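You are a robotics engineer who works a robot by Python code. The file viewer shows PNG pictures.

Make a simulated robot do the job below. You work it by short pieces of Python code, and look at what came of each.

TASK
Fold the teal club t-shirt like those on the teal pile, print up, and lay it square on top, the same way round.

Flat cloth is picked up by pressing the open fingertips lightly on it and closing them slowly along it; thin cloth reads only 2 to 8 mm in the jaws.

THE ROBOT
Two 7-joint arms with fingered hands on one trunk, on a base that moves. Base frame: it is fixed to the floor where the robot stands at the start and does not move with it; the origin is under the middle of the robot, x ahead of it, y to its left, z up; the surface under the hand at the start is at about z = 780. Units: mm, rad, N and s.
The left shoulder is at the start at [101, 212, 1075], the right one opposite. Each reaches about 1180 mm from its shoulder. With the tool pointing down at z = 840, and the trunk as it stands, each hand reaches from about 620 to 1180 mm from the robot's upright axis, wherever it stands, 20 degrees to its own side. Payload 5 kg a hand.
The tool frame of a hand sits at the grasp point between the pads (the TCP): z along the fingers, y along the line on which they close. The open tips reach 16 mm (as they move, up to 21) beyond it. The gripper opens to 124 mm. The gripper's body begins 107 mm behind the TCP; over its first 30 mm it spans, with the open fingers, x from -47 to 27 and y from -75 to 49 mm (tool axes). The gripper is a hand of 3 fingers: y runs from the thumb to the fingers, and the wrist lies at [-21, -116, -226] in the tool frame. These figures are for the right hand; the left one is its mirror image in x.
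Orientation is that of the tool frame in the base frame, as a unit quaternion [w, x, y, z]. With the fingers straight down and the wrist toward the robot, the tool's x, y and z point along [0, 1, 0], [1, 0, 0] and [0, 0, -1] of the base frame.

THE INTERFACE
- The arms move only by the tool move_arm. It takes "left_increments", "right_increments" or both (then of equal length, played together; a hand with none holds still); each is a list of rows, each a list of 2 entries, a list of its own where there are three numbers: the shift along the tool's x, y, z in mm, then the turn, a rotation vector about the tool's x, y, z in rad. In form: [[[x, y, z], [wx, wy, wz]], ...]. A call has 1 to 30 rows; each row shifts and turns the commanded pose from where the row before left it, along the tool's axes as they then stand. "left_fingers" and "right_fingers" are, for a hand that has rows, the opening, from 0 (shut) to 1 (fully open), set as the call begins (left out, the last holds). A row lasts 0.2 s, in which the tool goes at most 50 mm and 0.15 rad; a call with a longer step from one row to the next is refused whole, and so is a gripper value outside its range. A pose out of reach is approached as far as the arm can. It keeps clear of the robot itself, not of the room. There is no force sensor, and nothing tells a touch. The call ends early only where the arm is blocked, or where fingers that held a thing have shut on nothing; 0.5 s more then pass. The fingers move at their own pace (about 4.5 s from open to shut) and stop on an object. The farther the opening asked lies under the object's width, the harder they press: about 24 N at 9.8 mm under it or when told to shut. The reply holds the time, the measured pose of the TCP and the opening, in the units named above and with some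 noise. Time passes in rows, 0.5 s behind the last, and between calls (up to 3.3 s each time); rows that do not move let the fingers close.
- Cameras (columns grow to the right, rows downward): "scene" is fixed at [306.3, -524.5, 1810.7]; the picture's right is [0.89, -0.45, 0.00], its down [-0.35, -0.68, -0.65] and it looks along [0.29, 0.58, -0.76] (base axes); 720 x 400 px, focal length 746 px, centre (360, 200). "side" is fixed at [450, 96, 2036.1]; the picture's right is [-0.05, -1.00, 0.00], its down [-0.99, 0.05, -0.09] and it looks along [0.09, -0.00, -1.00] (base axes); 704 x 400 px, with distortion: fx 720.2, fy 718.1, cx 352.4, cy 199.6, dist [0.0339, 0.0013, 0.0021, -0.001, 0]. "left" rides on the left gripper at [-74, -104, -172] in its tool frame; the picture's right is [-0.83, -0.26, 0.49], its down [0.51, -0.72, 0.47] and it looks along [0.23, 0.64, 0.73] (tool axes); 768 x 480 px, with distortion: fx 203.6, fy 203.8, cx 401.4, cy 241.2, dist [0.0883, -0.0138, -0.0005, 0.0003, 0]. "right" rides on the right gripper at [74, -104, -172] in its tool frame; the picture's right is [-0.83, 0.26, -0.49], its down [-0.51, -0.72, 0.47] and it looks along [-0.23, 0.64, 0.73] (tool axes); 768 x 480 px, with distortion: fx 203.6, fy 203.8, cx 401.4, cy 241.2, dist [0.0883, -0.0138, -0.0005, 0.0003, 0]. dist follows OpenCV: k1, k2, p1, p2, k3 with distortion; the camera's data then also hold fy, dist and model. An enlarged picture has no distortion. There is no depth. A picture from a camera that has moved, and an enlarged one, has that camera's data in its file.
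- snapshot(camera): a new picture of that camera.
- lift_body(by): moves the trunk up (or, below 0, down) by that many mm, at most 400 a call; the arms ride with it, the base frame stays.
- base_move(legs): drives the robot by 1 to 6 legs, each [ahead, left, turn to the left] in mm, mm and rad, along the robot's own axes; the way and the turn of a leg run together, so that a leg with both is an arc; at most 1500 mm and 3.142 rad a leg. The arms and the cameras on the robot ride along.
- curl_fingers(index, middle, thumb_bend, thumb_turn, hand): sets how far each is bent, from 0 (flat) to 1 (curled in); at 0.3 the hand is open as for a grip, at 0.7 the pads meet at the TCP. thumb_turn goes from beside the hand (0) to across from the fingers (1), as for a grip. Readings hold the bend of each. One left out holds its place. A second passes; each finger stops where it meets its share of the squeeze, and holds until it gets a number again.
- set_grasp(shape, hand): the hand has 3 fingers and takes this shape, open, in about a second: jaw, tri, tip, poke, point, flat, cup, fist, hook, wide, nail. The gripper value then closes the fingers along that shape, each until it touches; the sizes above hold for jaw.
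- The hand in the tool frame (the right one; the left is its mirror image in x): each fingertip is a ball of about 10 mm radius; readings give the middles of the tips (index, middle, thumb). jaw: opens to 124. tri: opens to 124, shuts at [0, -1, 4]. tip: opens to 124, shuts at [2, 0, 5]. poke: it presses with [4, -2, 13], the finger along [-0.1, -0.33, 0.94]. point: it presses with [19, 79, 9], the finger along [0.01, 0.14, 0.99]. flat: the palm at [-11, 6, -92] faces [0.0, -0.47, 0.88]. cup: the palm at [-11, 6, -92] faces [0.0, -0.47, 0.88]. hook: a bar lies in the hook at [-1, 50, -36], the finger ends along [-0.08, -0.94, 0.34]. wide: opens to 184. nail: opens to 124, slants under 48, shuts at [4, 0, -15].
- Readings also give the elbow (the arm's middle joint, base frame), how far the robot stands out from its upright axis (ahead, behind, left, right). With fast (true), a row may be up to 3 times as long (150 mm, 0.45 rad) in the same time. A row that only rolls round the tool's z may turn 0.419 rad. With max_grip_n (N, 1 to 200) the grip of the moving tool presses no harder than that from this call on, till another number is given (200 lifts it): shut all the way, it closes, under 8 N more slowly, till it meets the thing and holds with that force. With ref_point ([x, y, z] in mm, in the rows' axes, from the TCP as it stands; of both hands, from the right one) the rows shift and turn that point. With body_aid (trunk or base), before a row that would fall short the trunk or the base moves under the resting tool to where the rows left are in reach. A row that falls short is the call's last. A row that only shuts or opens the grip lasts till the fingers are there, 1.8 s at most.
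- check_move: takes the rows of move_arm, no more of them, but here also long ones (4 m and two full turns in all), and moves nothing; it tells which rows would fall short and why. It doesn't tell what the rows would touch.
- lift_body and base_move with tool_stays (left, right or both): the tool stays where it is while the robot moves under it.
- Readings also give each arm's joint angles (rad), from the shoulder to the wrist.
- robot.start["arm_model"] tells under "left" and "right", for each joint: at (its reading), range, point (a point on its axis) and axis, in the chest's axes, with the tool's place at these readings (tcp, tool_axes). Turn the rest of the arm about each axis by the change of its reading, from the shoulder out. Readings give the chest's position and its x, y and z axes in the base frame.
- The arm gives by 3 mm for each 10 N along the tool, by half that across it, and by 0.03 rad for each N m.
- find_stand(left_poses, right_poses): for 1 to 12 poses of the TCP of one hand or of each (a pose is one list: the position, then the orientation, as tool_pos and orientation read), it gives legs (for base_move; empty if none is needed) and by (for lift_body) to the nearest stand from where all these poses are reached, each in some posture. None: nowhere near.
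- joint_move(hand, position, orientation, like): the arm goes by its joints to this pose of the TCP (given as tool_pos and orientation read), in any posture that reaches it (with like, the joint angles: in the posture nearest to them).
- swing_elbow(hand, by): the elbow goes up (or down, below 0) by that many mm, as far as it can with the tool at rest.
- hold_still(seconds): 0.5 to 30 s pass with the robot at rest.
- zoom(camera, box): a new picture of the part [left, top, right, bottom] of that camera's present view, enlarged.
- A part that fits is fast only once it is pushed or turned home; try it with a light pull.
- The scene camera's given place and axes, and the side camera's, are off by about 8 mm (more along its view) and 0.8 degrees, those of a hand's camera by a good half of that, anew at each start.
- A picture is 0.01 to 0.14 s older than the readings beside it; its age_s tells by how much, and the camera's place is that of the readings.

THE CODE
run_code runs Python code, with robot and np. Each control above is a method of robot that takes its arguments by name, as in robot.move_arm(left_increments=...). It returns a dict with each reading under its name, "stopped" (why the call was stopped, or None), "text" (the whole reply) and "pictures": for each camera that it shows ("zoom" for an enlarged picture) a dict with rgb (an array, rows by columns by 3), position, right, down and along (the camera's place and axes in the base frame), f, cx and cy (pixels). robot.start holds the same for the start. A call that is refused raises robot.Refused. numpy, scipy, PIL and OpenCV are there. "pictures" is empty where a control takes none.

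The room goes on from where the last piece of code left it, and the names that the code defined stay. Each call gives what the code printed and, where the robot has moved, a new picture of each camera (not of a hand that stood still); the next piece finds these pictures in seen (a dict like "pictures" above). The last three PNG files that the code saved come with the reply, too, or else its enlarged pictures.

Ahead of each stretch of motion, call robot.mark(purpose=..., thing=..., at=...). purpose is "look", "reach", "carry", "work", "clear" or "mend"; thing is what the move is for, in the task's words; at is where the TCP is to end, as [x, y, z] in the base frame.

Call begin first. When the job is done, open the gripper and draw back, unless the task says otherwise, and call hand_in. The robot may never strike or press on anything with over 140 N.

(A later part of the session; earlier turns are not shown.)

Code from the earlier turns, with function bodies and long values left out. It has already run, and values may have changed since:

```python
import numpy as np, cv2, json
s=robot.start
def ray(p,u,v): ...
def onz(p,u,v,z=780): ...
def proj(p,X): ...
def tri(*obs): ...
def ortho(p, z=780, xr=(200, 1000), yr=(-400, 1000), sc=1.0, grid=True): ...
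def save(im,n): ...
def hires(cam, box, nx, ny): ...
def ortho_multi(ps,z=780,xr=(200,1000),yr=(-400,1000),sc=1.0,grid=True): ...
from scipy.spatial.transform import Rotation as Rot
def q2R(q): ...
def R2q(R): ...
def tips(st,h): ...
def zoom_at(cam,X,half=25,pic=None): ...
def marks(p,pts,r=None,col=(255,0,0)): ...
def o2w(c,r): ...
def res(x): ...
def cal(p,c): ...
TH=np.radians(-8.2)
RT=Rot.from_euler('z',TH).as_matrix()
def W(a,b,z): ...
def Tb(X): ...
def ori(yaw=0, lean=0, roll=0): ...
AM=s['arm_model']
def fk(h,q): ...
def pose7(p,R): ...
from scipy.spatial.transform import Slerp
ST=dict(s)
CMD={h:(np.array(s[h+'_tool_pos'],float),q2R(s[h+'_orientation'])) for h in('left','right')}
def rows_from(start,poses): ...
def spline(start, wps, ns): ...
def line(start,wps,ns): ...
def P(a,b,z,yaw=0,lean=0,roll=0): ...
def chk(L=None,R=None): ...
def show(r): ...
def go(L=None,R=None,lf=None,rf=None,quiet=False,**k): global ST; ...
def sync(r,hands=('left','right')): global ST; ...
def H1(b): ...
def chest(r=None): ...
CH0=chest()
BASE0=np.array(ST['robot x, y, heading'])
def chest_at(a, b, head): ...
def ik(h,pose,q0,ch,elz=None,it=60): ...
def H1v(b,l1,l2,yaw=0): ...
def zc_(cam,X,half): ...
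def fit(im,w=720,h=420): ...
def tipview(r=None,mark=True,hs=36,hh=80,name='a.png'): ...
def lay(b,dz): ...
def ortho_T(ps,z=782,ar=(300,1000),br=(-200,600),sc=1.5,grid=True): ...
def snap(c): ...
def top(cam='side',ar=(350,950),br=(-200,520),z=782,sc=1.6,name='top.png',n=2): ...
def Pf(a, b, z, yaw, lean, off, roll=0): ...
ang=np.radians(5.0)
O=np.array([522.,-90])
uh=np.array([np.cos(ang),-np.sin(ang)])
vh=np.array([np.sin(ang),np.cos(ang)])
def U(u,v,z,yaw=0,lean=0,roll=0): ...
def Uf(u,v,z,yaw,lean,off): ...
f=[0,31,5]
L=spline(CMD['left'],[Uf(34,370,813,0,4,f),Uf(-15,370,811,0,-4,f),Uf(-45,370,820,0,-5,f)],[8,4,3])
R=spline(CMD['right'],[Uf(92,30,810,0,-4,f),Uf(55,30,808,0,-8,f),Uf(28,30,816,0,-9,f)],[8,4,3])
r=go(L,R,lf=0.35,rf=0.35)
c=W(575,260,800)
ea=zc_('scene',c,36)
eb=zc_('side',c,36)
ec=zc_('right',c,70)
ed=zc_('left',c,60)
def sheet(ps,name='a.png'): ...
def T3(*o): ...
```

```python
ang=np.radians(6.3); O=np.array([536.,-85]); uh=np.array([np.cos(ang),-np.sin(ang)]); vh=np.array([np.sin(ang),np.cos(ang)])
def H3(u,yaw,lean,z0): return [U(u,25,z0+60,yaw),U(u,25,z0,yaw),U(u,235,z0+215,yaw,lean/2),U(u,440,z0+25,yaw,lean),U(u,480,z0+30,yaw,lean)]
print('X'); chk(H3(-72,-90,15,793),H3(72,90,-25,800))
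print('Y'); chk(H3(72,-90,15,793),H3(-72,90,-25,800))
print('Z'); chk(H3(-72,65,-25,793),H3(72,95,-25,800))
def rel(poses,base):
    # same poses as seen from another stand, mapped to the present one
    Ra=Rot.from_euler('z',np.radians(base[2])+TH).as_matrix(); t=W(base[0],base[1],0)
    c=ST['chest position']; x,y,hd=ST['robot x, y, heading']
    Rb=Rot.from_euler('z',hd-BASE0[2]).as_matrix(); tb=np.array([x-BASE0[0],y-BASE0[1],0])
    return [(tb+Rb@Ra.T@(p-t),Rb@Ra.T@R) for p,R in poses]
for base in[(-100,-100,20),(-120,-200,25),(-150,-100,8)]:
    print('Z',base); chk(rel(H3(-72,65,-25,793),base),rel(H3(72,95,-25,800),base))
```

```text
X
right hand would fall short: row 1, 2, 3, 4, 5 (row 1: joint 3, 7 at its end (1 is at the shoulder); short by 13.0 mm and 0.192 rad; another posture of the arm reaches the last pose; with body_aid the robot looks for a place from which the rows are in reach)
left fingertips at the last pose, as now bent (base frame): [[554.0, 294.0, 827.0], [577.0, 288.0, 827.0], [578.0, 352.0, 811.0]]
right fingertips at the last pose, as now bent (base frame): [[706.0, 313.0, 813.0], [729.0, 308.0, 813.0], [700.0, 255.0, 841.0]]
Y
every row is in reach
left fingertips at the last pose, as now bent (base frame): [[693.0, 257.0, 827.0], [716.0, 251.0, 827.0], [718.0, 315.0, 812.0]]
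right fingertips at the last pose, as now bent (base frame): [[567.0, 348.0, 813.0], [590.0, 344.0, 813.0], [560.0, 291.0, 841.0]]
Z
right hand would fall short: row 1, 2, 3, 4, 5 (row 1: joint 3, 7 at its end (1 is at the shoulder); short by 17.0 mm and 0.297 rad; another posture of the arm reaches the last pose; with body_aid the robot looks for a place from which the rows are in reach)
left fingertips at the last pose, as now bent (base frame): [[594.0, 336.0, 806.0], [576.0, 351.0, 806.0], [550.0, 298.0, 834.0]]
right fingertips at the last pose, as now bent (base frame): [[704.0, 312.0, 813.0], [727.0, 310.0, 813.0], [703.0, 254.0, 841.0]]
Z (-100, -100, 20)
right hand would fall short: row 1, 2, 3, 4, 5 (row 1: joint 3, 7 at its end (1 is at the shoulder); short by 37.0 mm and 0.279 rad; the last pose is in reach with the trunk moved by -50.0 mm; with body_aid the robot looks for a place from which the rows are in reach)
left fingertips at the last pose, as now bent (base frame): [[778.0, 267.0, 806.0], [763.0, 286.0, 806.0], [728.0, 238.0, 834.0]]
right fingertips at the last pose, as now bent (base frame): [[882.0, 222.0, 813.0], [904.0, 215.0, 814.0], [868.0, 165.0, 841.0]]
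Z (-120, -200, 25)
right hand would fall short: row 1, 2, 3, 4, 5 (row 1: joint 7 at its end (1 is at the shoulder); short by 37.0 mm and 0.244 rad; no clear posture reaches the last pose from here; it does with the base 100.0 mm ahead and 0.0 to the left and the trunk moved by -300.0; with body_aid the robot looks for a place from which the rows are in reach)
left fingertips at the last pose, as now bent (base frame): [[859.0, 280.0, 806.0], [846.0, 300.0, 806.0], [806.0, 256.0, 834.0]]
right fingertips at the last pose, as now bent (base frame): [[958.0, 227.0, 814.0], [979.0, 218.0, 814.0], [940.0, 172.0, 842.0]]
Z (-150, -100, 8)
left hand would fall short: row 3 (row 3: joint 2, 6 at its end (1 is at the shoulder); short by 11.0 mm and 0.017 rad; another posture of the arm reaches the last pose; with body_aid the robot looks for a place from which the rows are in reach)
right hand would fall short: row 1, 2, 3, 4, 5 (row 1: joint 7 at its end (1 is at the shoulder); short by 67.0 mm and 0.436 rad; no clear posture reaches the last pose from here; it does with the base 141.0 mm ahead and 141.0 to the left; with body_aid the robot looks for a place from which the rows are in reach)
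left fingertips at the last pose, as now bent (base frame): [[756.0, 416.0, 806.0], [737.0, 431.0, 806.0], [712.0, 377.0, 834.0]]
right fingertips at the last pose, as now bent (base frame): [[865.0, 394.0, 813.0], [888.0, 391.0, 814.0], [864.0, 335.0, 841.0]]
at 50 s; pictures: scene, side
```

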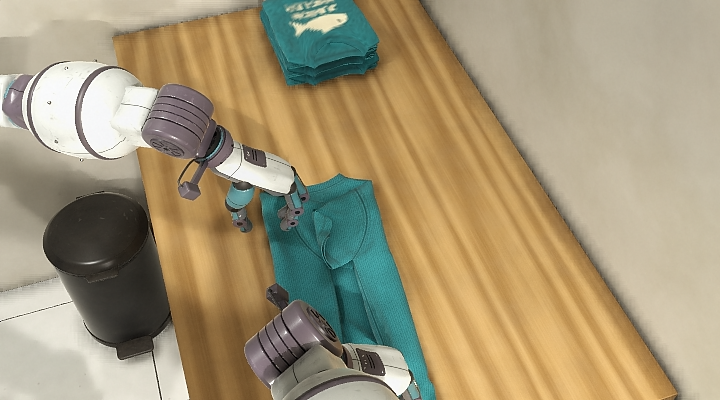

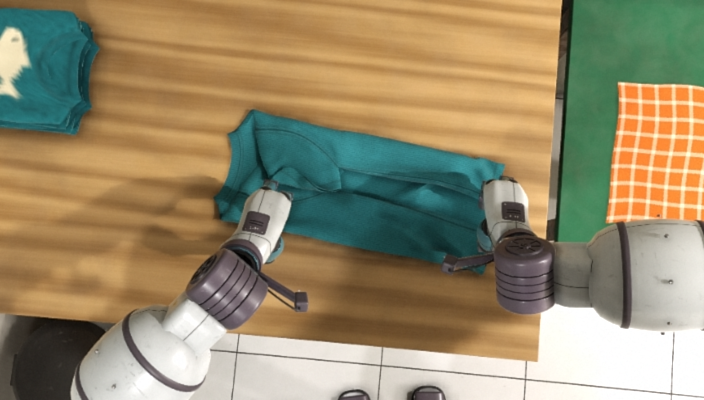

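```python
CHlow=chest(s)
def chest_at(a,b,head,lift=220):
    f=lift/220; p=CHlow[0]*(1-f)+CH0[0]*f
    Rm=Slerp([0,1],Rot.from_matrix([CHlow[1],CH0[1]]))(np.clip(f,0,1)).as_matrix()
    Rz=Rot.from_euler('z',np.radians(head)+TH).as_matrix()
    return W(a,b,0)+Rz@p,Rz@Rm
QN={'left':[0.8,0.7,-0.5,1.9,0.5,-1.2,0.5],'right':[1.2,0.7,-1.0,1.9,0.8,-1.0,0.8]}
def scan(h,pose,ch,zs=(950,1050,1150,1250)):
    out=[]; q=QN[h]; rg=np.array(AM[h]['range'])
    for z in zs:
        q2,ep,er,pts=ik(h,pose,q,ch,z)
        if ep<3 and er<0.02:
            m=np.minimum(q2-rg[:,0],rg[:,1]-q2); out.append((q2,pts,m.min(),m.argmin()+1)); q=q2
    return out
def rep(h,poses,ch,zs=(950,1050,1150)):
    for ps in poses:
        o=scan(h,ps,ch,zs)
        print(' ',h[0],np.round(Tb(ps[0])),' | '.join(f"el{np.round(p[3])} m{m:.2f}j{j} j6 {q[5]:.1f}" for q,p,m,j in o) or 'NONE')
def H4(yl,yr,lean):
    return ([P(650,630,1085,yl,0),P(650,855,865,yl,lean)],[P(795,630,1085,yr,0),P(795,855,865,yr,lean)])
for base in[(0,130,45,220),(0,200,35,220),(-20,250,30,220),(0,130,45,100),(30,100,55,220)]:
    print(base); ch=chest_at(*base); Lq,Rq=H4(65,95,15); rep('left',Lq,ch); rep('right',Rq,ch)
for base in[(0,0,8.2,220),(-80,0,20,220),(-80,-100,20,220)]:
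    print('H3',base); ch=chest_at(*base); rep('left',H3(-72,65,-25,793)[1:4]+[U(-72,255,800,65)],ch); rep('right',H3(72,95,-25,800)[1:4]+[U(72,255,805,95)],ch)
```

```text
(0, 130, 45, 220)
  l [ 650.  630. 1085.] el[ 225.  563. 1050.] m0.05j6 j6 -2.0 | el[ 190.  666. 1150.] m0.14j6 j6 -1.9
  l [650. 855. 865.] el[ 118.  665. 1050.] m0.64j2 j6 -1.2 | el[ 126.  712. 1150.] m0.71j2 j6 -1.2
  r [ 795.  630. 1085.] el[ 627.  155. 1150.] m0.59j6 j6 -1.4
  r [795. 855. 865.] NONE
(0, 200, 35, 220)
  l [ 650.  630. 1085.] el[ 229.  748. 1150.] m0.01j6 j6 -2.0
  l [650. 855. 865.] el[130. 671. 950.] m0.60j6 j6 -1.4 | el[ 120.  770. 1050.] m0.59j6 j6 -1.4 | el[ 138.  811. 1150.] m0.65j6 j6 -1.4
  r [ 795.  630. 1085.] el[ 614.  162. 1150.] m0.58j6 j6 -1.4
  r [795. 855. 865.] NONE
(-20, 250, 30, 220)
  l [ 650.  630. 1085.] NONE
  l [650. 855. 865.] el[128. 726. 950.] m0.51j6 j6 -1.5 | el[ 130.  820. 1050.] m0.50j6 j6 -1.5 | el[ 153.  858. 1150.] m0.56j6 j6 -1.4
  r [ 795.  630. 1085.] el[ 584.  182. 1150.] m0.55j6 j6 -1.5
  r [795. 855. 865.] NONE
(0, 130, 45, 100)
  l [ 650.  630. 1085.] el[ 208.  710. 1150.] m0.08j6 j6 -1.9
  l [650. 855. 865.] el[128. 700. 950.] m0.55j6 j6 -1.5 | el[ 118.  750. 1050.] m0.63j6 j6 -1.4 | el[ 130.  762. 1150.] m0.75j6 j6 -1.3
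  r [ 795.  630. 1085.] el[ 636.  213. 1050.] m0.32j6 j6 -1.7 | el[ 677.  131. 1150.] m0.65j6 j6 -1.4
  r [795. 855. 865.] el[ 563.  335. 1050.] m0.47j4 j6 -1.0 | el[ 586.  331. 1150.] m0.01j5 j6 -0.7
(30, 100, 55, 220)
  l [ 650.  630. 1085.] el[ 224.  510. 1050.] m0.12j6 j6 -1.9 | el[ 178.  623. 1150.] m0.20j6 j6 -1.8
  l [650. 855. 865.] el[ 128.  605. 1050.] m0.46j2 j6 -1.1 | el[ 130.  657. 1150.] m0.53j2 j6 -1.1
  r [ 795.  630. 1085.] el[ 576.  260. 1050.] m0.22j6 j6 -1.8 | el[ 682.  130. 1150.] m0.63j6 j6 -1.4
  r [795. 855. 865.] el[ 544.  364. 1151.] m0.20j4 j6 -0.9
H3 (0, 0, 8.2, 220)
  l [467. -52. 793.] el[ 480.  273. 1150.] m0.08j6 j6 -1.9
  l [ 490.  156. 1008.] NONE
  l [513. 360. 818.] el[103. 543. 950.] m0.12j6 j6 -1.9 | el[ 128.  618. 1050.] m0.32j6 j6 -1.7 | el[ 164.  654. 1150.] m0.45j4 j6 -1.5
  l [492. 176. 800.] el[ 376.  512. 1150.] m0.13j6 j6 -1.9
  r [610. -68. 800.] el[ 294. -464.  950.] m0.65j4 j6 -1.3 | el[ 345. -524. 1050.] m0.65j4 j6 -1.0 | el[ 395. -539. 1150.] m0.65j4 j6 -0.8
  r [ 633.  141. 1015.] el[ 492. -279. 1050.] m0.31j6 j6 -1.7 | el[ 525. -333. 1150.] m0.58j6 j6 -1.4
  r [656. 344. 825.] el[ 474.  -59. 1050.] m0.29j2 j6 -1.5 | el[ 527.  -76. 1150.] m0.35j2 j6 -1.2
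  r [636. 161. 805.] el[ 403. -311.  950.] m0.75j6 j6 -1.3 | el[ 469. -358. 1050.] m0.85j4 j6 -1.0 | el[ 516. -359. 1150.] m0.85j4 j6 -0.7
H3 (-80, 0, 20, 220)
  l [467. -52. 793.] el[ 354.  282. 1150.] m0.16j6 j6 -1.9
  l [ 490.  156. 1008.] NONE
  l [513. 360. 818.] el[ 85. 498. 950.] m0.14j6 j6 -1.9 | el[ 103.  579. 1050.] m0.34j6 j6 -1.7 | el[ 132.  613. 1150.] m0.56j6 j6 -1.5
  l [492. 176. 800.] el[153. 438. 950.] m0.00j6 j6 -2.0 | el[ 217.  485. 1050.] m0.08j6 j6 -1.9 | el[ 270.  489. 1150.] m0.24j6 j6 -1.8
  r [610. -68. 800.] el[ 268. -430.  950.] m0.62j6 j6 -1.4 | el[ 314. -494. 1050.] m0.75j4 j6 -1.1 | el[ 359. -513. 1150.] m0.75j4 j6 -0.8
  r [ 633.  141. 1015.] el[ 451. -258. 1050.] m0.29j6 j6 -1.7 | el[ 482. -318. 1150.] m0.57j6 j6 -1.4
  r [656. 344. 825.] el[ 432.  -34. 1050.] m0.45j2 j6 -1.5 | el[ 487.  -60. 1150.] m0.56j2 j6 -1.2
  r [636. 161. 805.] el[ 365. -281.  950.] m0.71j6 j6 -1.3 | el[ 428. -336. 1050.] m0.94j4 j6 -1.0 | el[ 474. -342. 1150.] m0.94j4 j6 -0.7
H3 (-80, -100, 20, 220)
  l [467. -52. 793.] el[ 278.  288. 1050.] m0.00j6 j6 -2.0 | el[ 329.  279. 1150.] m0.17j6 j6 -1.8
  l [ 490.  156. 1008.] el[ 196.  468. 1150.] m0.00j6 j6 -2.0
  l [513. 360. 818.] el[ 66. 409. 950.] m0.18j6 j6 -1.8 | el[  68.  496. 1050.] m0.38j6 j6 -1.6 | el[  89.  535. 1150.] m0.60j6 j6 -1.4
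  l [492. 176. 800.] el[ 97. 389. 950.] m0.09j6 j6 -1.9 | el[ 153.  446. 1050.] m0.17j6 j6 -1.8 | el[ 206.  459. 1150.] m0.31j6 j6 -1.7
  r [610. -68. 800.] el[ 311. -484.  950.] m0.69j6 j6 -1.3 | el[ 366. -540. 1050.] m0.77j4 j6 -1.0 | el[ 414. -551. 1150.] m0.77j4 j6 -0.7
  r [ 633.  141. 1015.] el[ 459. -262. 1050.] m0.28j6 j6 -1.7 | el[ 501. -325. 1150.] m0.57j6 j6 -1.4
  r [656. 344. 825.] el[ 424.  -23. 1150.] m0.24j2 j6 -1.3
  r [636. 161. 805.] el[ 380. -294.  950.] m0.72j2 j6 -1.3 | el[ 453. -350. 1050.] m0.91j2 j6 -1.0 | el[ 498. -353. 1150.] m0.95j3 j6 -0.7
at 50 s; pictures: none, as the robot has not moved
```

```python
def best(h,ps,ch,zs=(980,1060,1140,1220)):
    o=[x for x in scan(h,ps,ch,zs) if x[1][3][1]<820]
    if not o: return -1,None
    x=max(o,key=lambda x:x[2]); return x[2],x
import itertools,time
t0=time.time()
for yl in(45,60):
  for base in[(0,0,8.2),(-80,-50,20),(-40,-80,30),(-100,-150,20),(-60,-150,35),(-100,-250,30)]:
    ch=chest_at(*base)
    ms=[best('left',U(-72,255,800,yl),ch),best('left',U(-72,400,1060,yl,25),ch),best('right',U(72,255,805,95),ch),best('right',U(72,400,1060,95,25),ch)]
    print(yl,base,[(round(float(m),2),int(x[3]) if x else 0) for m,x in ms])
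for base in[(50,130,50,220),(60,170,45,220),(60,100,55,220),(30,130,50,150),(80,150,50,220)]:
    ch=chest_at(*base)
    ms=[best('left',P(650,610,1085,48,25),ch),best('left',P(650,855,865,48,10),ch),best('right',P(795,610,1085,90,25),ch),best('right',P(795,855,865,90,10),ch)]
    print(base,[(round(float(m),2),int(x[3]),np.round(x[1][3]).tolist()) if x else None for m,x in ms])
print(time.time()-t0)
```

```text
45 (0, 0, 8.2) [(0.26, 4), (-1.0, 0), (0.85, 4), (0.81, 4)]
45 (-80, -50, 20) [(0.51, 4), (0.22, 4), (1.0, 4), (0.97, 4)]
45 (-40, -80, 30) [(0.5, 3), (0.23, 4), (0.81, 4), (0.79, 4)]
45 (-100, -150, 20) [(0.56, 4), (0.32, 4), (0.84, 2), (0.77, 2)]
45 (-60, -150, 35) [(0.6, 6), (0.37, 4), (0.91, 4), (0.9, 4)]
45 (-100, -250, 30) [(0.71, 4), (0.52, 4), (0.87, 2), (0.8, 2)]
60 (0, 0, 8.2) [(0.29, 6), (-1.0, 0), (0.85, 4), (0.81, 4)]
60 (-80, -50, 20) [(0.43, 6), (-1.0, 0), (1.0, 4), (0.97, 4)]
60 (-40, -80, 30) [(0.46, 6), (0.04, 6), (0.81, 4), (0.79, 4)]
60 (-100, -150, 20) [(0.54, 6), (0.19, 6), (0.84, 2), (0.77, 2)]
60 (-60, -150, 35) [(0.54, 3), (0.22, 6), (0.91, 4), (0.9, 4)]
60 (-100, -250, 30) [(0.59, 3), (0.42, 6), (0.87, 2), (0.8, 2)]
(50, 130, 50, 220) [(0.44, 6, [139.0, 732.0, 1220.0]), (0.77, 2, [95.0, 730.0, 1140.0]), (0.87, 4, [719.0, -22.0, 1220.0]), (0.54, 4, [605.0, 319.0, 1140.0])]
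(60, 170, 45, 220) [(0.32, 6, [176.0, 777.0, 1220.0]), (0.91, 2, [96.0, 790.0, 1140.0]), (0.83, 4, [717.0, -21.0, 1220.0]), (0.68, 2, [633.0, 305.0, 1140.0])]
(60, 100, 55, 220) [(0.52, 6, [118.0, 698.0, 1220.0]), (0.67, 2, [100.0, 685.0, 1140.0]), (0.85, 4, [737.0, -26.0, 1220.0]), (0.55, 4, [618.0, 312.0, 1140.0])]
(30, 130, 50, 150) [(0.42, 6, [146.0, 740.0, 1220.0]), (0.78, 2, [95.0, 757.0, 1140.0]), (0.88, 4, [713.0, -20.0, 1220.0]), (0.68, 4, [602.0, 314.0, 1060.0])]
(80, 150, 50, 220) [(0.38, 6, [159.0, 757.0, 1220.0]), (0.84, 2, [95.0, 762.0, 1140.0]), (0.76, 4, [745.0, -27.0, 1220.0]), (0.79, 2, [669.0, 291.0, 1140.0])]
0.6786797046661377
at 50 s; pictures: none, as the robot has not moved
```

```python
for base in[(-70,-60,22),(-80,-130,22),(-100,-180,22),(-60,-150,15),(-120,-130,12)]:
  ch=chest_at(*base)
  for yl in(40,55):
    ms=[best('left',ps,ch) for ps in(U(-72,25,793,yl),U(-72,235,1000,yl,15),U(-72,440,820,yl,-20),U(-72,255,800,yl),U(-72,400,1060,yl,20))]
    print(base,yl,'L',[(round(float(m),2),int(x[3]) if x else 0) for m,x in ms])
  ms=[best('right',ps,ch) for ps in(U(72,25,800,95),U(72,235,1008,95,10),U(72,440,825,95,-20),U(72,255,805,95),U(72,400,1060,95,20))]
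  print(base,'R',[(round(float(m),2),int(x[3]) if x else 0) for m,x in ms])
```

```text
(-70, -60, 22) 40 L [(0.38, 2), (0.15, 6), (0.76, 3), (0.49, 4), (0.23, 4)]
(-70, -60, 22) 55 L [(0.32, 2), (-1.0, 0), (0.76, 3), (0.48, 6), (0.1, 6)]
(-70, -60, 22) R [(0.72, 4), (0.73, 4), (0.52, 2), (0.96, 4), (0.95, 4)]
(-80, -130, 22) 40 L [(0.47, 3), (0.25, 4), (0.79, 3), (0.52, 4), (0.3, 4)]
(-80, -130, 22) 55 L [(0.38, 6), (0.05, 6), (0.79, 3), (0.54, 3), (0.25, 6)]
(-80, -130, 22) R [(0.77, 4), (0.85, 4), (0.27, 2), (0.95, 2), (0.85, 2)]
(-100, -180, 22) 40 L [(0.48, 3), (0.3, 4), (0.81, 3), (0.59, 4), (0.39, 4)]
(-100, -180, 22) 55 L [(0.42, 6), (0.15, 6), (0.8, 3), (0.57, 3), (0.36, 6)]
(-100, -180, 22) R [(0.86, 4), (0.98, 4), (-1.0, 0), (0.83, 2), (0.72, 2)]
(-60, -150, 15) 40 L [(0.43, 4), (0.14, 4), (0.77, 4), (0.42, 4), (0.2, 4)]
(-60, -150, 15) 55 L [(0.35, 6), (0.03, 6), (0.76, 4), (0.45, 4), (0.24, 4)]
(-60, -150, 15) R [(0.8, 4), (0.9, 4), (-1.0, 0), (0.76, 2), (0.65, 2)]
(-120, -130, 12) 40 L [(0.49, 6), (0.25, 4), (0.85, 3), (0.52, 4), (0.3, 4)]
(-120, -130, 12) 55 L [(0.38, 6), (0.05, 6), (0.82, 6), (0.55, 6), (0.24, 6)]
(-120, -130, 12) R [(0.99, 4), (0.85, 2), (-1.0, 0), (0.67, 2), (0.56, 2)]
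at 50 s; pictures: none, as the robot has not moved
```

```python
robot.mark(purpose='mend',thing='teal club t-shirt sleeve',at=[float(v) for v in W(480,272,840)])
f=[0,31.5,5]
L=spline(CMD['left'],[Pf(585,275,832,-5,-10,f),Pf(614,271,818,-5,-10,f),Pf(613,271,801,-5,-10,f),Pf(560,271,800.5,-5,-10,f),Pf(522,271,805,-5,-10,f),Pf(505,271,835,-5,-8,f)],[4,2,3,6,4,3])
R=spline(CMD['right'],[P(570,-75,920,5,-5)],[8]); R=R+[R[-1]]*(len(L)-len(R))
chk(L,R)
r=go(L,R); seen=r['pictures']
top();
```

```text
every row is in reach
left fingertips at the last pose, as now bent (base frame): [[537.0, 187.0, 836.0], [543.0, 211.0, 836.0], [478.0, 211.0, 846.0]]
right fingertips at the last pose, as now bent (base frame): [[585.0, -150.0, 914.0], [585.0, -173.0, 915.0], [521.0, -155.0, 920.0]]
left tcp [475.6 274.1 844.6] err [0.9 0.5 0.3] [ 0. -0.  0.] w 41.3 elb [ 65. 580. 983.] 
   tips [[-9.9, 31.6, 5.1], [14.7, 31.5, 5.0], [0.1, -32.6, 4.4]] bend [0.56, 0.56, 0.57, 1.0] q [0.567, 0.869, -0.522, 2.323, 0.574, -1.452, 0.649]
right tcp [570.8 -75.6 921.3] err [ 0.8 -0.6  1.3] [-0.  0. -0.] w 43.2 elb [ 429. -535. 1256.] 
   tips [[8.0, 31.5, 5.7], [-15.0, 32.2, 3.4], [0.2, -32.8, 3.6]] bend [0.56, 0.56, 0.57, 1.0] q [1.85, 0.984, -1.833, 2.342, -2.429, 1.33, -1.564]
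t 55.4 stopped None base [0.8, 3.8, 0.001] chest [38.2, 0.1, 1302.1] [0.9283, 0.0, -0.372] out [640.0, 260.0, 660.0, 670.0]
at 55 s; pictures: scene, right, left, side, top.png
```

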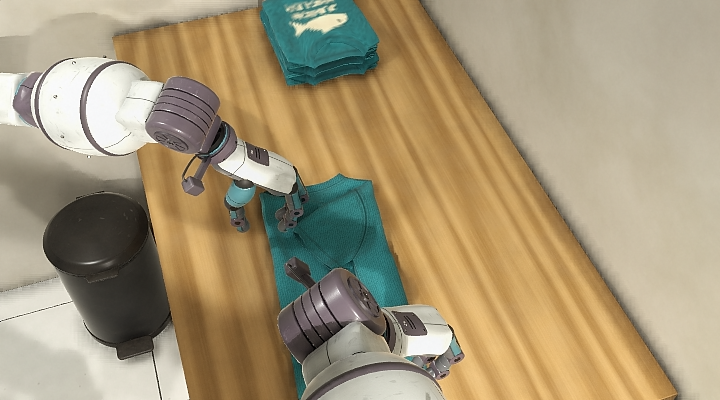

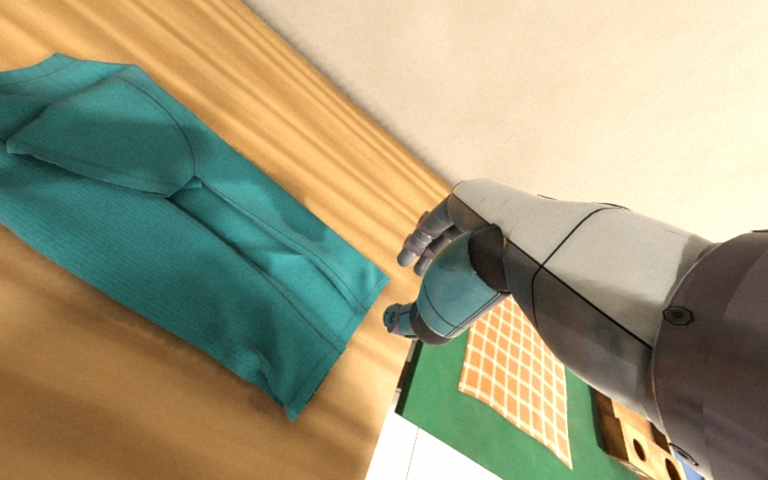

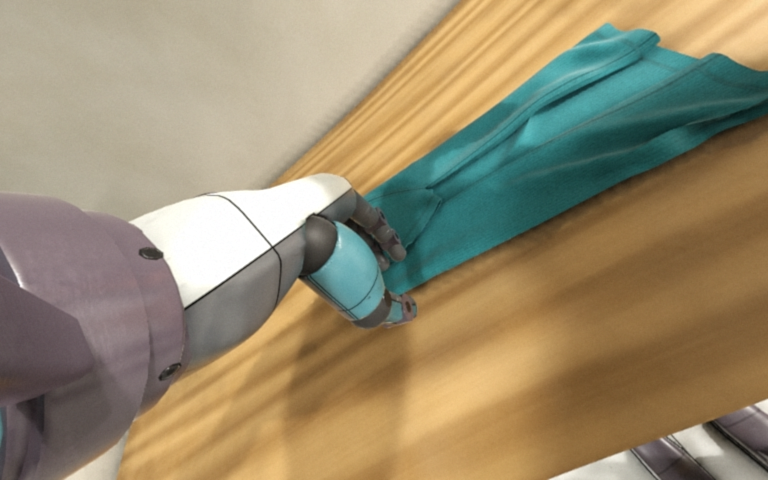

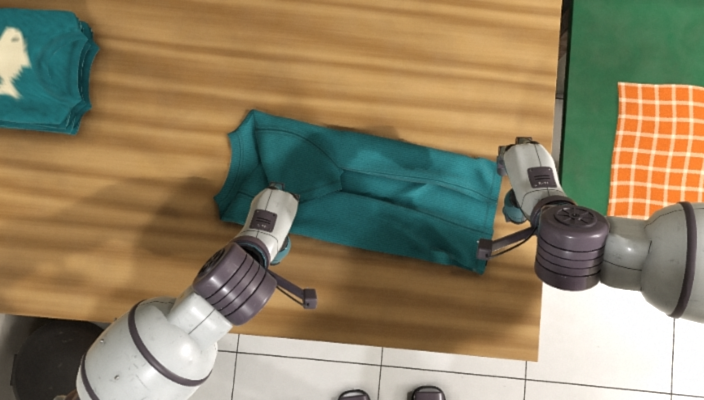

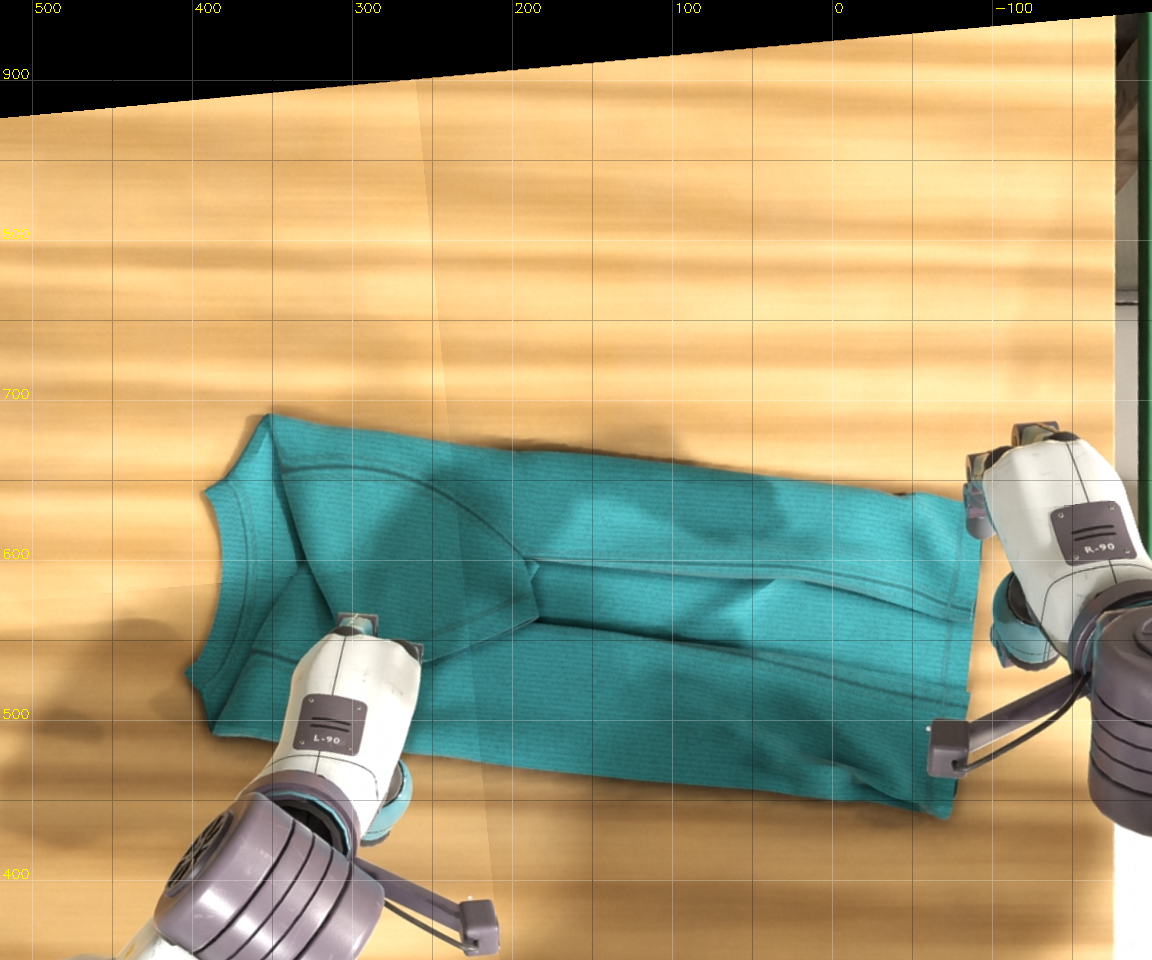

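```python
robot.mark(purpose='reach',thing='teal club t-shirt hem',at=[float(v) for v in U(72,25,870)[0]])
d=RT@np.array([-80,-100,0.]); turn=np.radians(13.8)
d=Rot.from_euler('z',-turn/2).as_matrix()@d
r=robot.base_move(legs=[[float(d[0]),float(d[1]),float(turn)]]); sync(r); show(r)
print(Tb(np.r_[r['robot x, y, heading'][:2],0]))
ch=chest()
for tgt in(U(72,25,880,95),U(72,0,930,95,15)):
  q1,ep,er,pts=ik('right',tgt,QN['right'],ch,1150); print(q1,ep,pts[3])
  q0=np.array(r['right_joint angles'])
  for t in np.linspace(0,1,9):
    p,R_,pts,_=fk('right',q0+(q1-q0)*t); print(round(t,2),Tb(ch[0]+ch[1]@p))
```

```text
left tcp [314.7 277.9 845.5] err [0. 0. 0.] [0. 0. 0.] w 41.3 elb [-156.  479.  983.] 
   tips [[-9.9, 31.6, 5.1], [14.7, 31.5, 5.0], [0.1, -32.6, 4.4]] bend [0.56, 0.56, 0.57, 1.0] q [0.567, 0.867, -0.522, 2.323, 0.574, -1.452, 0.649]
right tcp [490.  -39.2 922.1] err [0. 0. 0.] [0. 0. 0.] w 43.2 elb [ 462. -518. 1256.] 
   tips [[8.0, 31.5, 5.7], [-15.0, 32.2, 3.4], [0.2, -32.8, 3.6]] bend [0.56, 0.56, 0.57, 1.0] q [1.85, 0.984, -1.833, 2.342, -2.429, 1.33, -1.564]
t 57.2 stopped None base [-95.8, -88.2, 0.24] chest [-59.8, -79.6, 1302.1] [0.9022, 0.2205, -0.3706] out [640.0, 260.0, 660.0, 670.0]
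[ -82.24 -100.96    0.  ]
[ 1.32  1.05 -1.17  1.83  1.57 -0.92 -0.55] 1.2293527406172347e-06 [ 404.67 -563.79 1150.  ]
0.0 [489.11 -39.77 921.23]
0.12 [395.63  14.61 922.77]
0.25 [358.31  82.86 994.29]
0.38 [ 410.61  136.43 1084.35]
0.5 [ 532.37  146.63 1131.94]
0.62 [ 660.34  106.38 1103.6 ]
0.75 [ 727.09   36.56 1014.47]
0.88 [702.45 -28.83 919.52]
1.0 [610.26 -68.06 880.05]
[ 1.12  1.17 -0.93  1.87  1.86 -0.8  -0.82] 3.938007269752006e-07 [ 356.78 -614.72 1150.  ]
0.0 [489.11 -39.77 921.23]
0.12 [387.96   8.02 924.31]
0.25 [ 348.01   71.42 1003.77]
0.38 [ 404.84  117.72 1101.82]
0.5 [ 533.07  117.2  1151.97]
0.62 [ 662.25   67.05 1121.63]
0.75 [ 723.67   -5.34 1033.03]
0.88 [694.32 -63.79 948.47]
1.0 [607.52 -92.91 930.05]
at 57 s; pictures: scene, right, left, side
```

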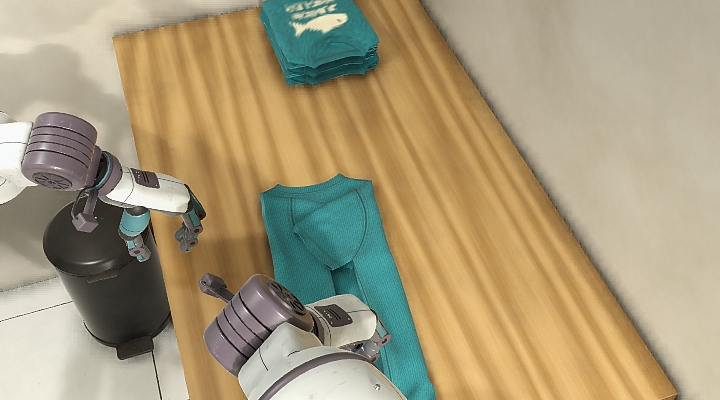

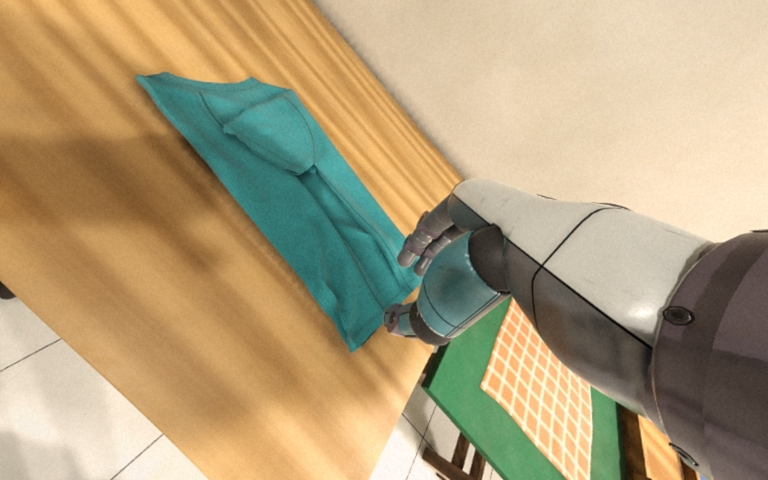

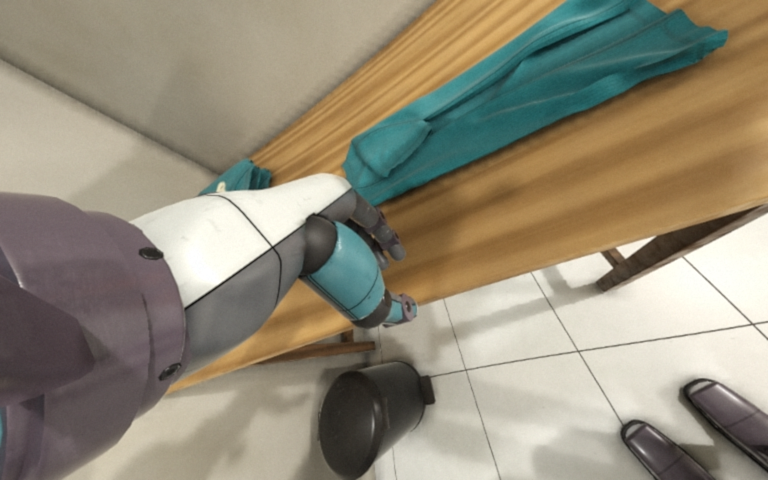

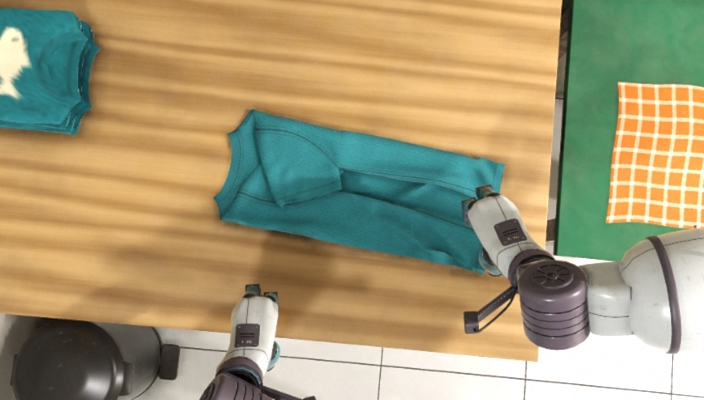

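```python
tgt=U(74,18,880,95)
q1,ep,er,pts=ik('right',tgt,QN['right'],ch,1180)
try:
    r=robot.joint_move(hand='right',position=[float(v) for v in tgt[0]],orientation=[float(v) for v in R2q(tgt[1])],like=[float(v) for v in q1])
    CMD['right']=tgt; ST=r; show(r)
except robot.Refused as e: print('refused',e)
```

```text
left tcp [315.1 278.7 844.9] err [ 0.4  0.8 -0.6] [ 0. -0.  0.] w 41.3 elb [-156.  479.  983.] 
   tips [[-9.9, 31.6, 5.1], [14.7, 31.5, 5.0], [0.1, -32.6, 4.4]] bend [0.56, 0.56, 0.57, 1.0] q [0.569, 0.867, -0.522, 2.325, 0.574, -1.454, 0.649]
right tcp [611.3 -74.4 879.7] err [-0.3  0.9 -0.3] [ 0. -0.  0.] w 43.2 elb [ 409. -569. 1173.] 
   tips [[8.0, 31.5, 5.7], [-15.0, 32.2, 3.4], [0.2, -32.8, 3.6]] bend [0.56, 0.56, 0.57, 1.0] q [1.419, 1.084, -1.297, 1.838, 1.611, -0.867, -0.565]
t 64.1 stopped None base [-95.9, -88.3, 0.24] chest [-58.5, -78.7, 1301.6] [0.9013, 0.2203, -0.3729] out [710.0, 260.0, 660.0, 700.0]
at 64 s; pictures: scene, right, side
```

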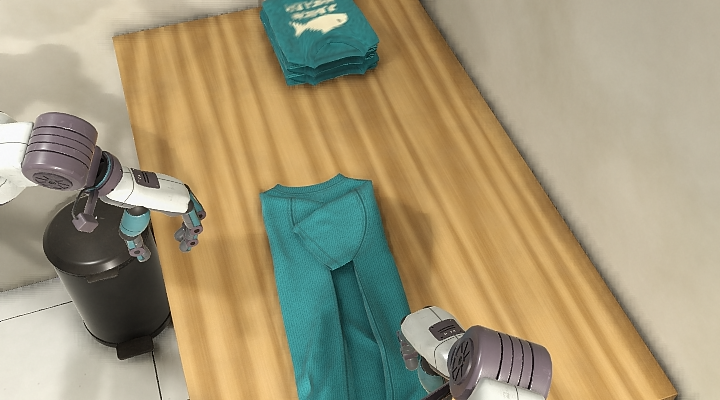

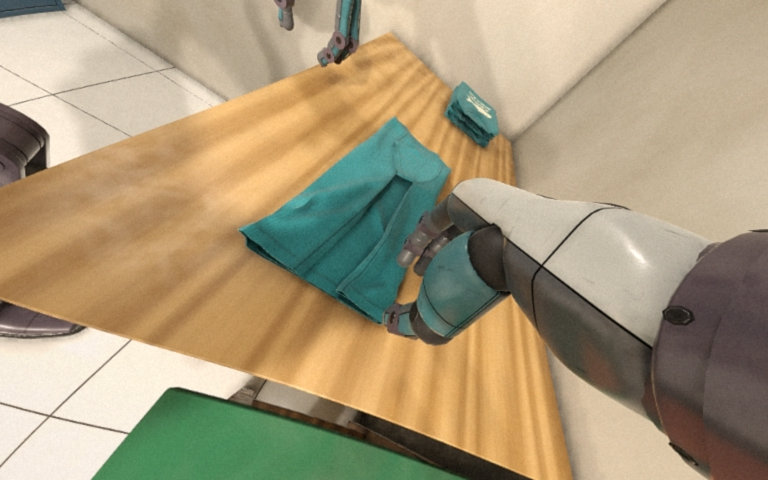

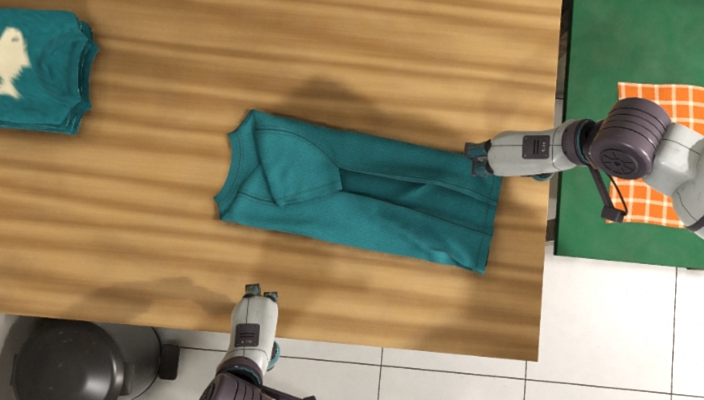

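```python
pr=snap('right')
za_=cal(robot.zoom(camera='right',box=[425,60,545,160])['pictures']['zoom'],'right')
zb_=cal(robot.zoom(camera='right',box=[220,100,470,340])['pictures']['zoom'],'right')
pts=[W(622,660,834),W(820,660,834),W(622,875,834),W(820,875,834),W(672,635,825),W(778,638,825),W(980,940,779),W(600,940,779),W(800,940,779)]
sheet([dict(rgb=marks(za_,pts,3)),zb_])
ps=top(br=(-150,470),ar=(400,750),sc=2)
save(ortho_T([zb_],785,(400,750),(-150,470),2),'b.png')
```

```text
at 64 s; pictures: a.png, top.png, b.png
```

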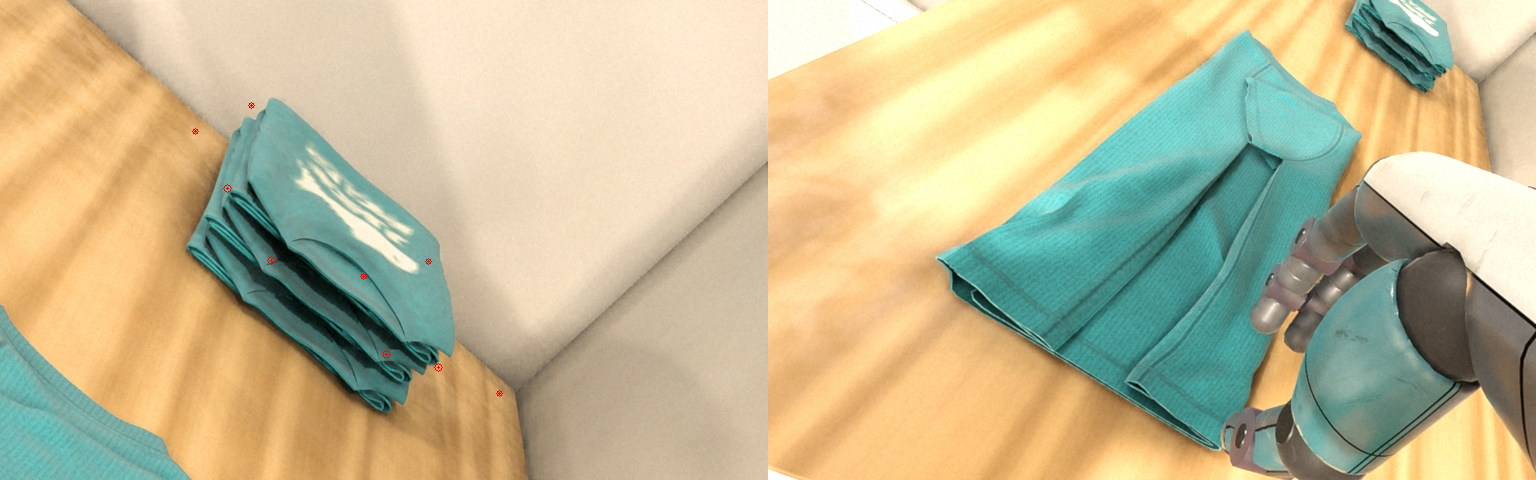

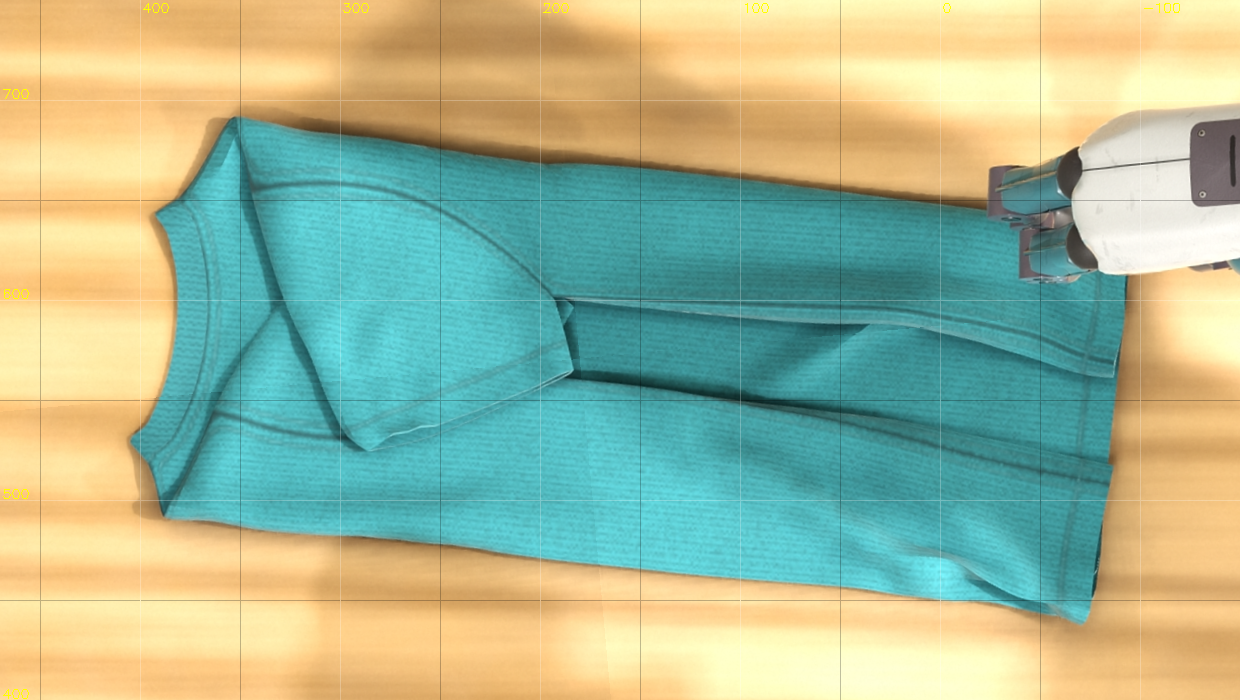

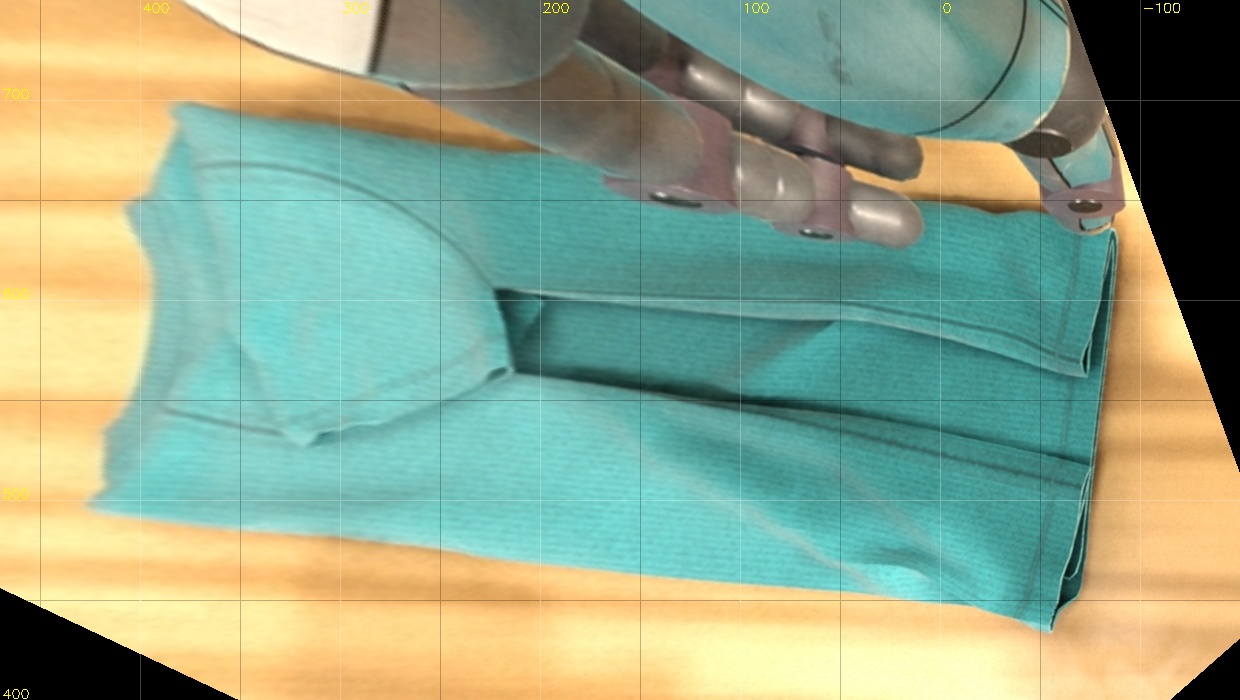

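```python
seen={c:robot.snapshot(camera=c)['pictures'][c] for c in('scene','side','left','right')}
def tipcheck(hs=34):
    out=[]; ims=[]
    for h in('left','right'):
        T=tips(ST,h); c=T.mean(0)
        for cam in('scene','side'):
            p=zc_(cam,c,hs); out.append(p); ims.append(dict(rgb=marks(p,T)))
            print(h,cam,np.round(proj(p,T)).tolist())
    sheet(ims); return out
tc=tipcheck(40)
```

```text
left scene [[439.0, 208.0], [413.0, 153.0], [229.0, 244.0]]
left side [[389.0, 134.0], [315.0, 139.0], [365.0, 333.0]]
right scene [[302.0, 203.0], [380.0, 174.0], [415.0, 403.0]]
right side [[290.0, 227.0], [296.0, 157.0], [489.0, 225.0]]
at 64 s; pictures: a.png
```

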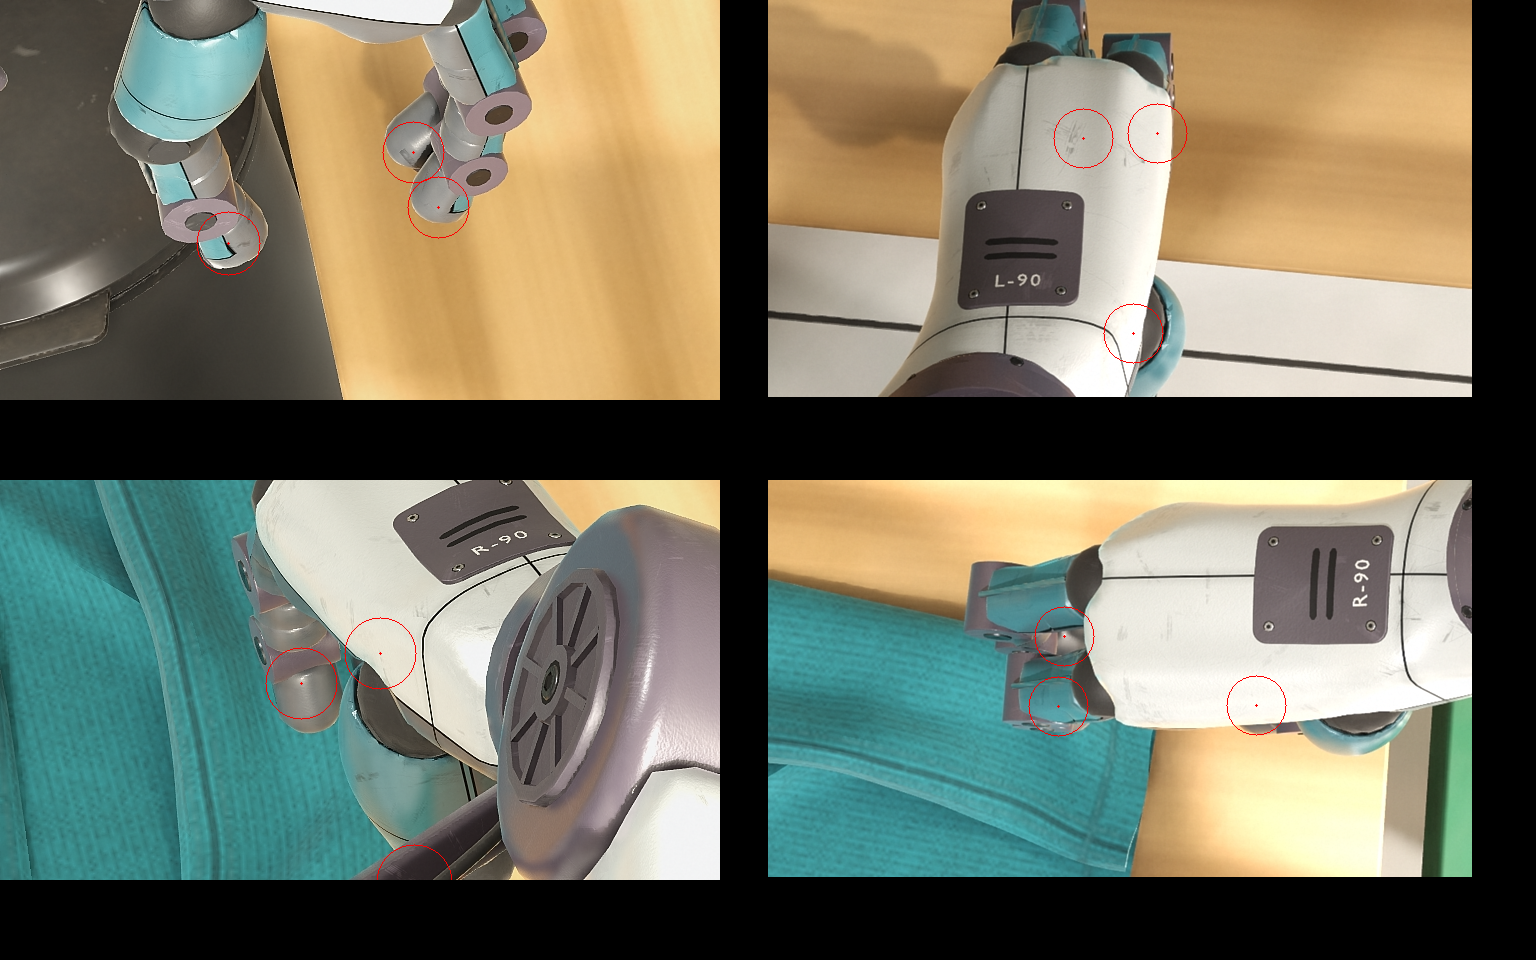

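```python
robot.mark(purpose='reach',thing='teal club t-shirt hem',at=[float(v) for v in U(-72,27,792)[0]])
L=spline(CMD['left'],[U(-120,150,875,35,0),U(-74,30,835,45,1),U(-72,27,808,45,1),U(-72,27,793,45,1)],[8,6,2,4])
R=[CMD['right']]*8+spline(CMD['right'],[U(74,33,845,93,1),U(74,33,818,92,1),U(74,33,802,92,1)],[6,2,4])
chk(L,R)
Lc=[U(-72,100,900,45,8),U(-72,235,985,45,15),U(-72,350,900,45,0),U(-72,430,820,45,-20),U(-72,470,830,45,-20)]
Rc=[U(74,100,905,92,5),U(74,235,990,92,8),U(74,350,905,92,-5),U(74,430,828,92,-20),U(74,470,835,92,-20)]
chk(L+Lc,R+Rc)
```

```text
every row is in reach
left fingertips at the last pose, as now bent (base frame): [[488.0, -108.0, 788.0], [475.0, -87.0, 788.0], [428.0, -133.0, 788.0]]
right fingertips at the last pose, as now bent (base frame): [[597.0, -115.0, 798.0], [620.0, -119.0, 799.0], [591.0, -179.0, 797.0]]
every row is in reach
left fingertips at the last pose, as now bent (base frame): [[595.0, 319.0, 814.0], [583.0, 340.0, 814.0], [539.0, 297.0, 837.0]]
right fingertips at the last pose, as now bent (base frame): [[706.0, 305.0, 820.0], [728.0, 301.0, 821.0], [701.0, 244.0, 843.0]]
at 64 s; pictures: scene, side
```

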